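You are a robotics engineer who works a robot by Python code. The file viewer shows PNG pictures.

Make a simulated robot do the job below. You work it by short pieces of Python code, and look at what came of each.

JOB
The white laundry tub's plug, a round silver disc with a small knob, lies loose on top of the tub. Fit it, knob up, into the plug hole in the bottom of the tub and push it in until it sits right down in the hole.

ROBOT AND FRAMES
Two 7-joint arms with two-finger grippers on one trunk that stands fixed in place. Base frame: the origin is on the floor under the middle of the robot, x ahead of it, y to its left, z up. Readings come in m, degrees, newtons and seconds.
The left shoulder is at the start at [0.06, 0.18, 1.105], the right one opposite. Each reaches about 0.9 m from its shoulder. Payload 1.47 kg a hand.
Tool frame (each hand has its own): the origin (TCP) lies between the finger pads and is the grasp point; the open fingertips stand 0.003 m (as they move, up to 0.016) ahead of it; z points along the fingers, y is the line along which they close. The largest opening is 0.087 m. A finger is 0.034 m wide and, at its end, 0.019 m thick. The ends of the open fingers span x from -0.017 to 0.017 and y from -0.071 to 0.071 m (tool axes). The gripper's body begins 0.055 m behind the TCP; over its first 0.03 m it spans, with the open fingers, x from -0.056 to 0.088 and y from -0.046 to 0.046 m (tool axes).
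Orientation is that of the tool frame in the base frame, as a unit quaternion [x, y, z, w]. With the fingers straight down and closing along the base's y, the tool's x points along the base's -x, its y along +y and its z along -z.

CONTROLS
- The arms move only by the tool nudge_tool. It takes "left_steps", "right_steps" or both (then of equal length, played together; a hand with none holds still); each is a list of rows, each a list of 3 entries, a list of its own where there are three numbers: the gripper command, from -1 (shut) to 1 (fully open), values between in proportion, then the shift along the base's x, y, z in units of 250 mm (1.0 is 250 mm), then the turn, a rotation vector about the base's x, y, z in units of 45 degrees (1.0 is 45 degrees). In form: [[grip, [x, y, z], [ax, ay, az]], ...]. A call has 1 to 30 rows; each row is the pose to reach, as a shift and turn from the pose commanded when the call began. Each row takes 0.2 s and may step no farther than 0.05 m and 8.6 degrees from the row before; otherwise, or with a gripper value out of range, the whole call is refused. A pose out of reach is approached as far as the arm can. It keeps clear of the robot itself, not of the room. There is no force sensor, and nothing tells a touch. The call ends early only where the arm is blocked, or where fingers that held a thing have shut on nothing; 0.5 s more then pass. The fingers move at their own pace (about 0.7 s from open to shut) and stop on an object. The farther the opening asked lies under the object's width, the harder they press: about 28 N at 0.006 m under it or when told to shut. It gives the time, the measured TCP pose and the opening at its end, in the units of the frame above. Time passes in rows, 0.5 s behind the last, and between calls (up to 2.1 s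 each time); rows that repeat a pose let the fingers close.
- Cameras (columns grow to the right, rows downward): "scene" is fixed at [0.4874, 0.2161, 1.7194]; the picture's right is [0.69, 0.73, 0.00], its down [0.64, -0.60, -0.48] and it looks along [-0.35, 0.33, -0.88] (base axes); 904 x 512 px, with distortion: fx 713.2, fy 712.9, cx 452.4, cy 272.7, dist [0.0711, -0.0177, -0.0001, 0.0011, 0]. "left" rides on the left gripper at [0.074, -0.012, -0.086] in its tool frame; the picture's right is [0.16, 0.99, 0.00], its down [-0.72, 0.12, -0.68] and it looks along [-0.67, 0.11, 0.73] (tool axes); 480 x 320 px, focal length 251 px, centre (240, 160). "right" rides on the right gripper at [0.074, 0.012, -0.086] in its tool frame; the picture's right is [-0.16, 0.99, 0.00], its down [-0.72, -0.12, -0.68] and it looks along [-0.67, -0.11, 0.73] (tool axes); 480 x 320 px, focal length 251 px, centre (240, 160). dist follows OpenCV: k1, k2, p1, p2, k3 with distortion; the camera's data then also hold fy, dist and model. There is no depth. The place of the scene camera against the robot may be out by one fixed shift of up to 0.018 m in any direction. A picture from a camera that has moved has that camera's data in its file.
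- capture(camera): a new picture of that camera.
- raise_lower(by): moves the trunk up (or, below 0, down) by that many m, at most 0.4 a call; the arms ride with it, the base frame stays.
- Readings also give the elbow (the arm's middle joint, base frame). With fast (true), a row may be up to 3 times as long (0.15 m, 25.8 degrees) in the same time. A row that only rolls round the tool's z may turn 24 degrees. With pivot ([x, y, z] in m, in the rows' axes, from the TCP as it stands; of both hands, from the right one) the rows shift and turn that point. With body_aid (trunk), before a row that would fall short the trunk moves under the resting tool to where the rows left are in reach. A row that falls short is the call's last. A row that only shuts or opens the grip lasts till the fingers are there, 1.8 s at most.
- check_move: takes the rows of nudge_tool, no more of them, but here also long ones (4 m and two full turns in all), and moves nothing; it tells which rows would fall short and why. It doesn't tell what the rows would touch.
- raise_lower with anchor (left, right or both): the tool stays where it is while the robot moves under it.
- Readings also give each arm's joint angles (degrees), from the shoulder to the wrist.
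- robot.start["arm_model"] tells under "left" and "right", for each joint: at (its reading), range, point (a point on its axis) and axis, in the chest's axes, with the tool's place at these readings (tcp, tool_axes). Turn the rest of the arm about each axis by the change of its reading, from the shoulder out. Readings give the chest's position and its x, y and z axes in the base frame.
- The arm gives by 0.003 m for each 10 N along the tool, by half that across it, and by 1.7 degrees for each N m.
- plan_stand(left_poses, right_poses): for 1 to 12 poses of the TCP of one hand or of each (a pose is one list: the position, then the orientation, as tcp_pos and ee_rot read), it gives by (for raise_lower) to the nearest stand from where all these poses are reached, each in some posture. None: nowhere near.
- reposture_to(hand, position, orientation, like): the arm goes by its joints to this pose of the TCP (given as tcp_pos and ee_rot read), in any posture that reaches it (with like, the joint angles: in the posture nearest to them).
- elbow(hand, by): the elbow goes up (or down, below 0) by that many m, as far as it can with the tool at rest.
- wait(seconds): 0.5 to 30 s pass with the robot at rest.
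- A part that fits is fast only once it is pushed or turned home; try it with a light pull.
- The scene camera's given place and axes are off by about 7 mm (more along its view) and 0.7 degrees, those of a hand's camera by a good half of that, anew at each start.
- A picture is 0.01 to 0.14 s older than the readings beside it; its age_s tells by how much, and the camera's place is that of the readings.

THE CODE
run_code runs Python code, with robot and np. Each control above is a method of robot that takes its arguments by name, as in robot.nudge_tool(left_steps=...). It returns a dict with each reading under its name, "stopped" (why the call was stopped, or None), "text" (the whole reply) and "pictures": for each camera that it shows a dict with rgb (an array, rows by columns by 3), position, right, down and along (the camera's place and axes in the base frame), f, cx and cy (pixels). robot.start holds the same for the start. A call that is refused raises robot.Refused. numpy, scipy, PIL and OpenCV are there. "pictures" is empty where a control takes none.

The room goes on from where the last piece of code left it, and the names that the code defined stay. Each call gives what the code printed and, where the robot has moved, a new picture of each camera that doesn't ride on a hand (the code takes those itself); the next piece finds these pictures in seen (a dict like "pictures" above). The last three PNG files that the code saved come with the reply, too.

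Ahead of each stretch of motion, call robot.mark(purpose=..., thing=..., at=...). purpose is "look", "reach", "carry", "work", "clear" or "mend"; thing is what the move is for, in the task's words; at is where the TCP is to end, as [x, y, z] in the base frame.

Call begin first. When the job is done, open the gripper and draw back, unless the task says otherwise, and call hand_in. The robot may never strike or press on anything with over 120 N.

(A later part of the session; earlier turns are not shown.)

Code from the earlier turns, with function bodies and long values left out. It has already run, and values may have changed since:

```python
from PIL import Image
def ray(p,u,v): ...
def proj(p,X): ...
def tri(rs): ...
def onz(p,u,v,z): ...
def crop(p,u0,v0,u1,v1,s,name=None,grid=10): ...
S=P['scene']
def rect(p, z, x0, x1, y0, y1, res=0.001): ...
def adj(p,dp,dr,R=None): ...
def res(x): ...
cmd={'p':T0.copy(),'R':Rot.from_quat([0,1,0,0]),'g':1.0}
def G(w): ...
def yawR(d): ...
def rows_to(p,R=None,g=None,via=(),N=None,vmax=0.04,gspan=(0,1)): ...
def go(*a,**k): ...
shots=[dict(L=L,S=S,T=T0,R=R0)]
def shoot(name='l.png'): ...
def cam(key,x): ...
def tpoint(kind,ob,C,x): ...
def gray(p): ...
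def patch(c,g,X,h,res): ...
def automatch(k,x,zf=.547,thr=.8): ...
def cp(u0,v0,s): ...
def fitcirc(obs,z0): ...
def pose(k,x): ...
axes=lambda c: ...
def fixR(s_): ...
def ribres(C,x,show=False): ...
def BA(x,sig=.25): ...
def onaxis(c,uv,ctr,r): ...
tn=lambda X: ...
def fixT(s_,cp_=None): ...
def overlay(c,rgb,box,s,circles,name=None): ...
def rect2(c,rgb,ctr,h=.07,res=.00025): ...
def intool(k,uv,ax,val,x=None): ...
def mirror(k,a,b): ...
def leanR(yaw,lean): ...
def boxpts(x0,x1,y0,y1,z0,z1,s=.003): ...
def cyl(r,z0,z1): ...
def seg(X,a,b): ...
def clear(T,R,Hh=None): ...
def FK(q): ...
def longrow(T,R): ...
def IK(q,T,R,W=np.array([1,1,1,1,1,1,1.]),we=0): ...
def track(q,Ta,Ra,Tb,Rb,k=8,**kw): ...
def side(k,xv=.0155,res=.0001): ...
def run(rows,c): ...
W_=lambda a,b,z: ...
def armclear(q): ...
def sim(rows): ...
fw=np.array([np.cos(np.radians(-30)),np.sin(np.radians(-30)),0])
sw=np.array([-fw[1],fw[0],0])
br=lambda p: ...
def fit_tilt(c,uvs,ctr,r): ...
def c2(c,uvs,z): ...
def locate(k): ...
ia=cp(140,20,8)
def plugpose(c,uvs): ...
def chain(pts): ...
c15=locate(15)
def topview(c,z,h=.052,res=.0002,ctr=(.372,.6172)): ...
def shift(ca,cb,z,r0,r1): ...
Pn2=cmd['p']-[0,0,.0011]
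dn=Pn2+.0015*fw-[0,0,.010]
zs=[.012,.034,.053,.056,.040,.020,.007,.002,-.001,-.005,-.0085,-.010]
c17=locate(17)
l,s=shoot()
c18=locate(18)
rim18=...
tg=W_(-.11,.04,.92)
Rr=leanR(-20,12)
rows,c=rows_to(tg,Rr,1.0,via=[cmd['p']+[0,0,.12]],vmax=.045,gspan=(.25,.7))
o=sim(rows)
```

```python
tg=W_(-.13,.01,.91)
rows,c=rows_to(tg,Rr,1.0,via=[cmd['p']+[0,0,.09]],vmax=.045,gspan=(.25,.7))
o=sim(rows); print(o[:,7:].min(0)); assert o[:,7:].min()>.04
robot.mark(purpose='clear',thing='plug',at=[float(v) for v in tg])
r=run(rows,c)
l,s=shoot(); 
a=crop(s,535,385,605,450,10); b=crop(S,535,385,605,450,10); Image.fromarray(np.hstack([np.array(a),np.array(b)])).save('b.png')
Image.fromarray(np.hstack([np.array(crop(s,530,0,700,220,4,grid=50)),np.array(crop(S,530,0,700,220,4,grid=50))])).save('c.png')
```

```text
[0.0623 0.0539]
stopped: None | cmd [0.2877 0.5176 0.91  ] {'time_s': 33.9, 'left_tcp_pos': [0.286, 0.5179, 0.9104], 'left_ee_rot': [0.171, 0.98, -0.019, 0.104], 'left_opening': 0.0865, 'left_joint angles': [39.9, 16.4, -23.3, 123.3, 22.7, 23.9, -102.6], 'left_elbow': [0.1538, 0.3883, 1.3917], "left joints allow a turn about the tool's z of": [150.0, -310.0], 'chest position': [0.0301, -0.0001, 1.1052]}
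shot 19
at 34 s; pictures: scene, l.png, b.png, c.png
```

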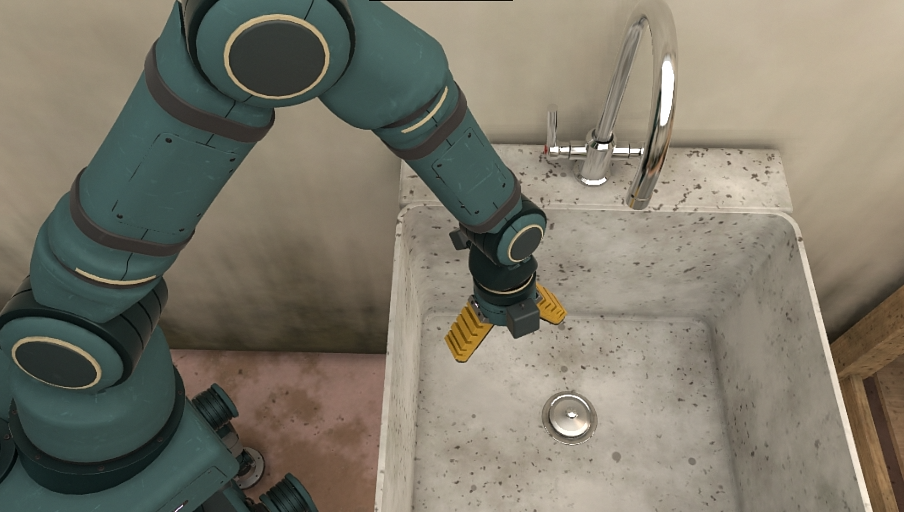

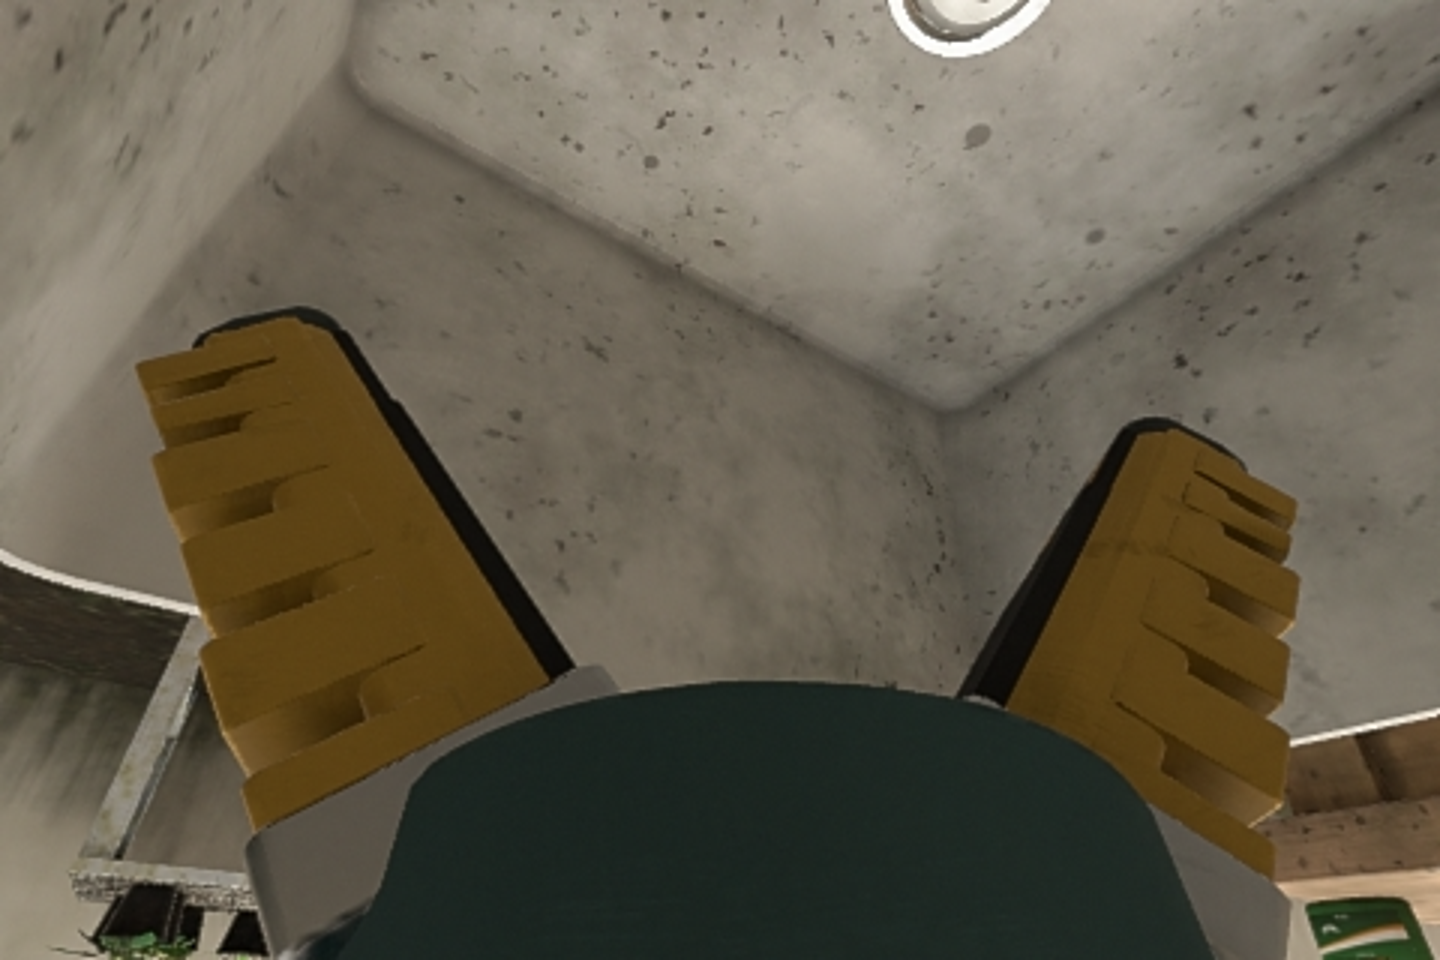

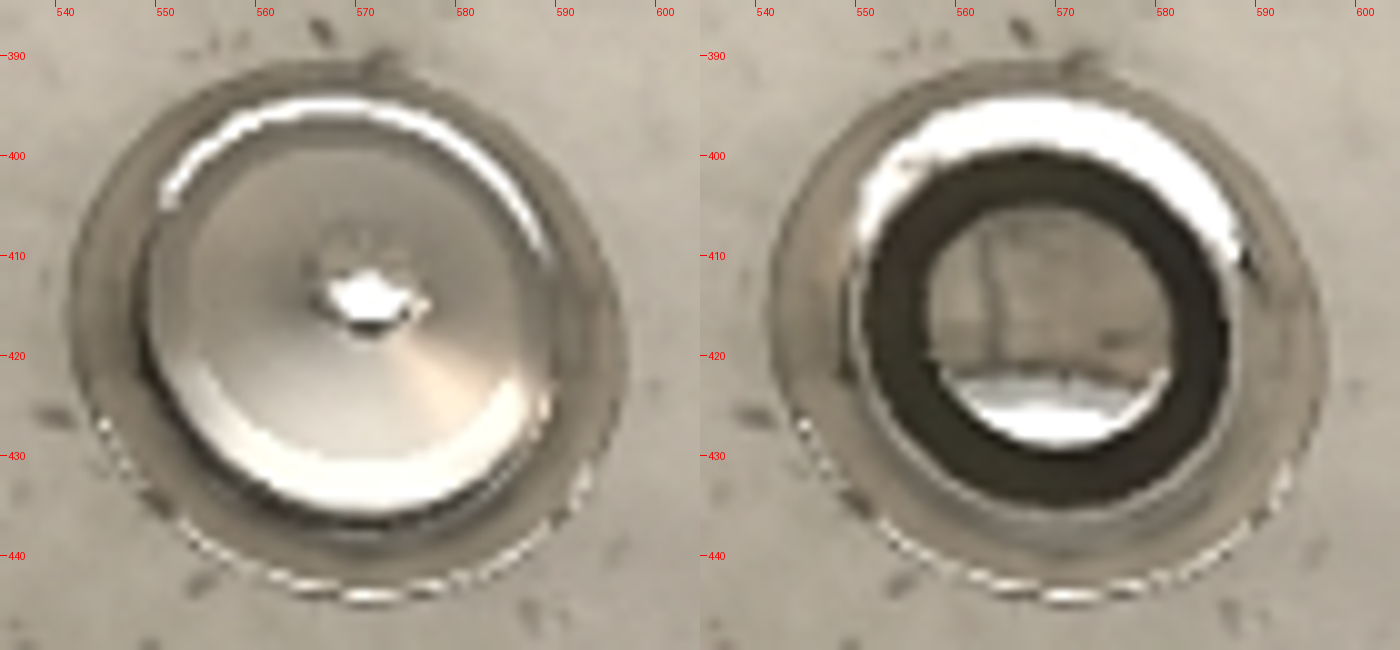

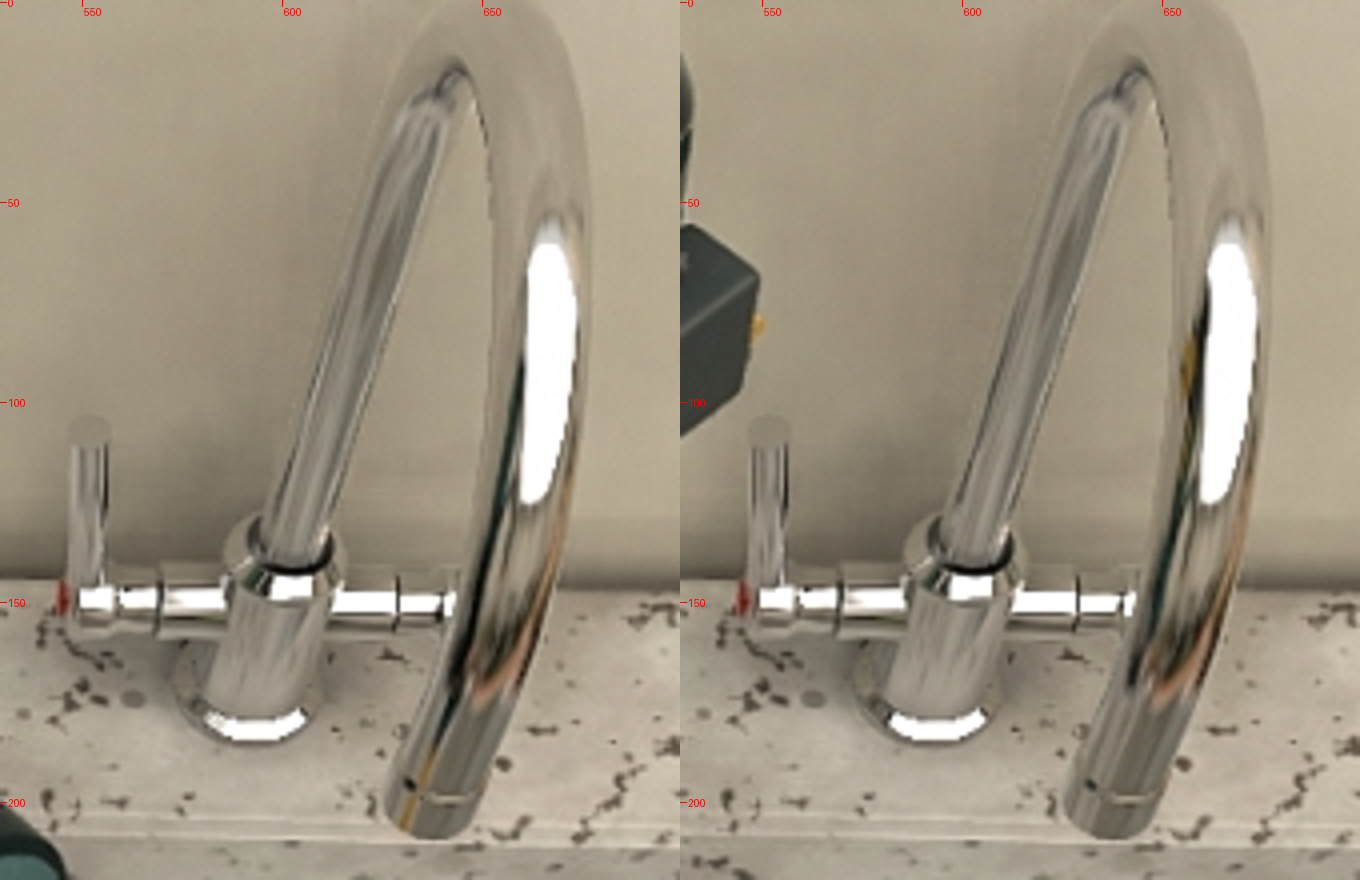

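Request:
hand_in()

```text
Handed in.
```

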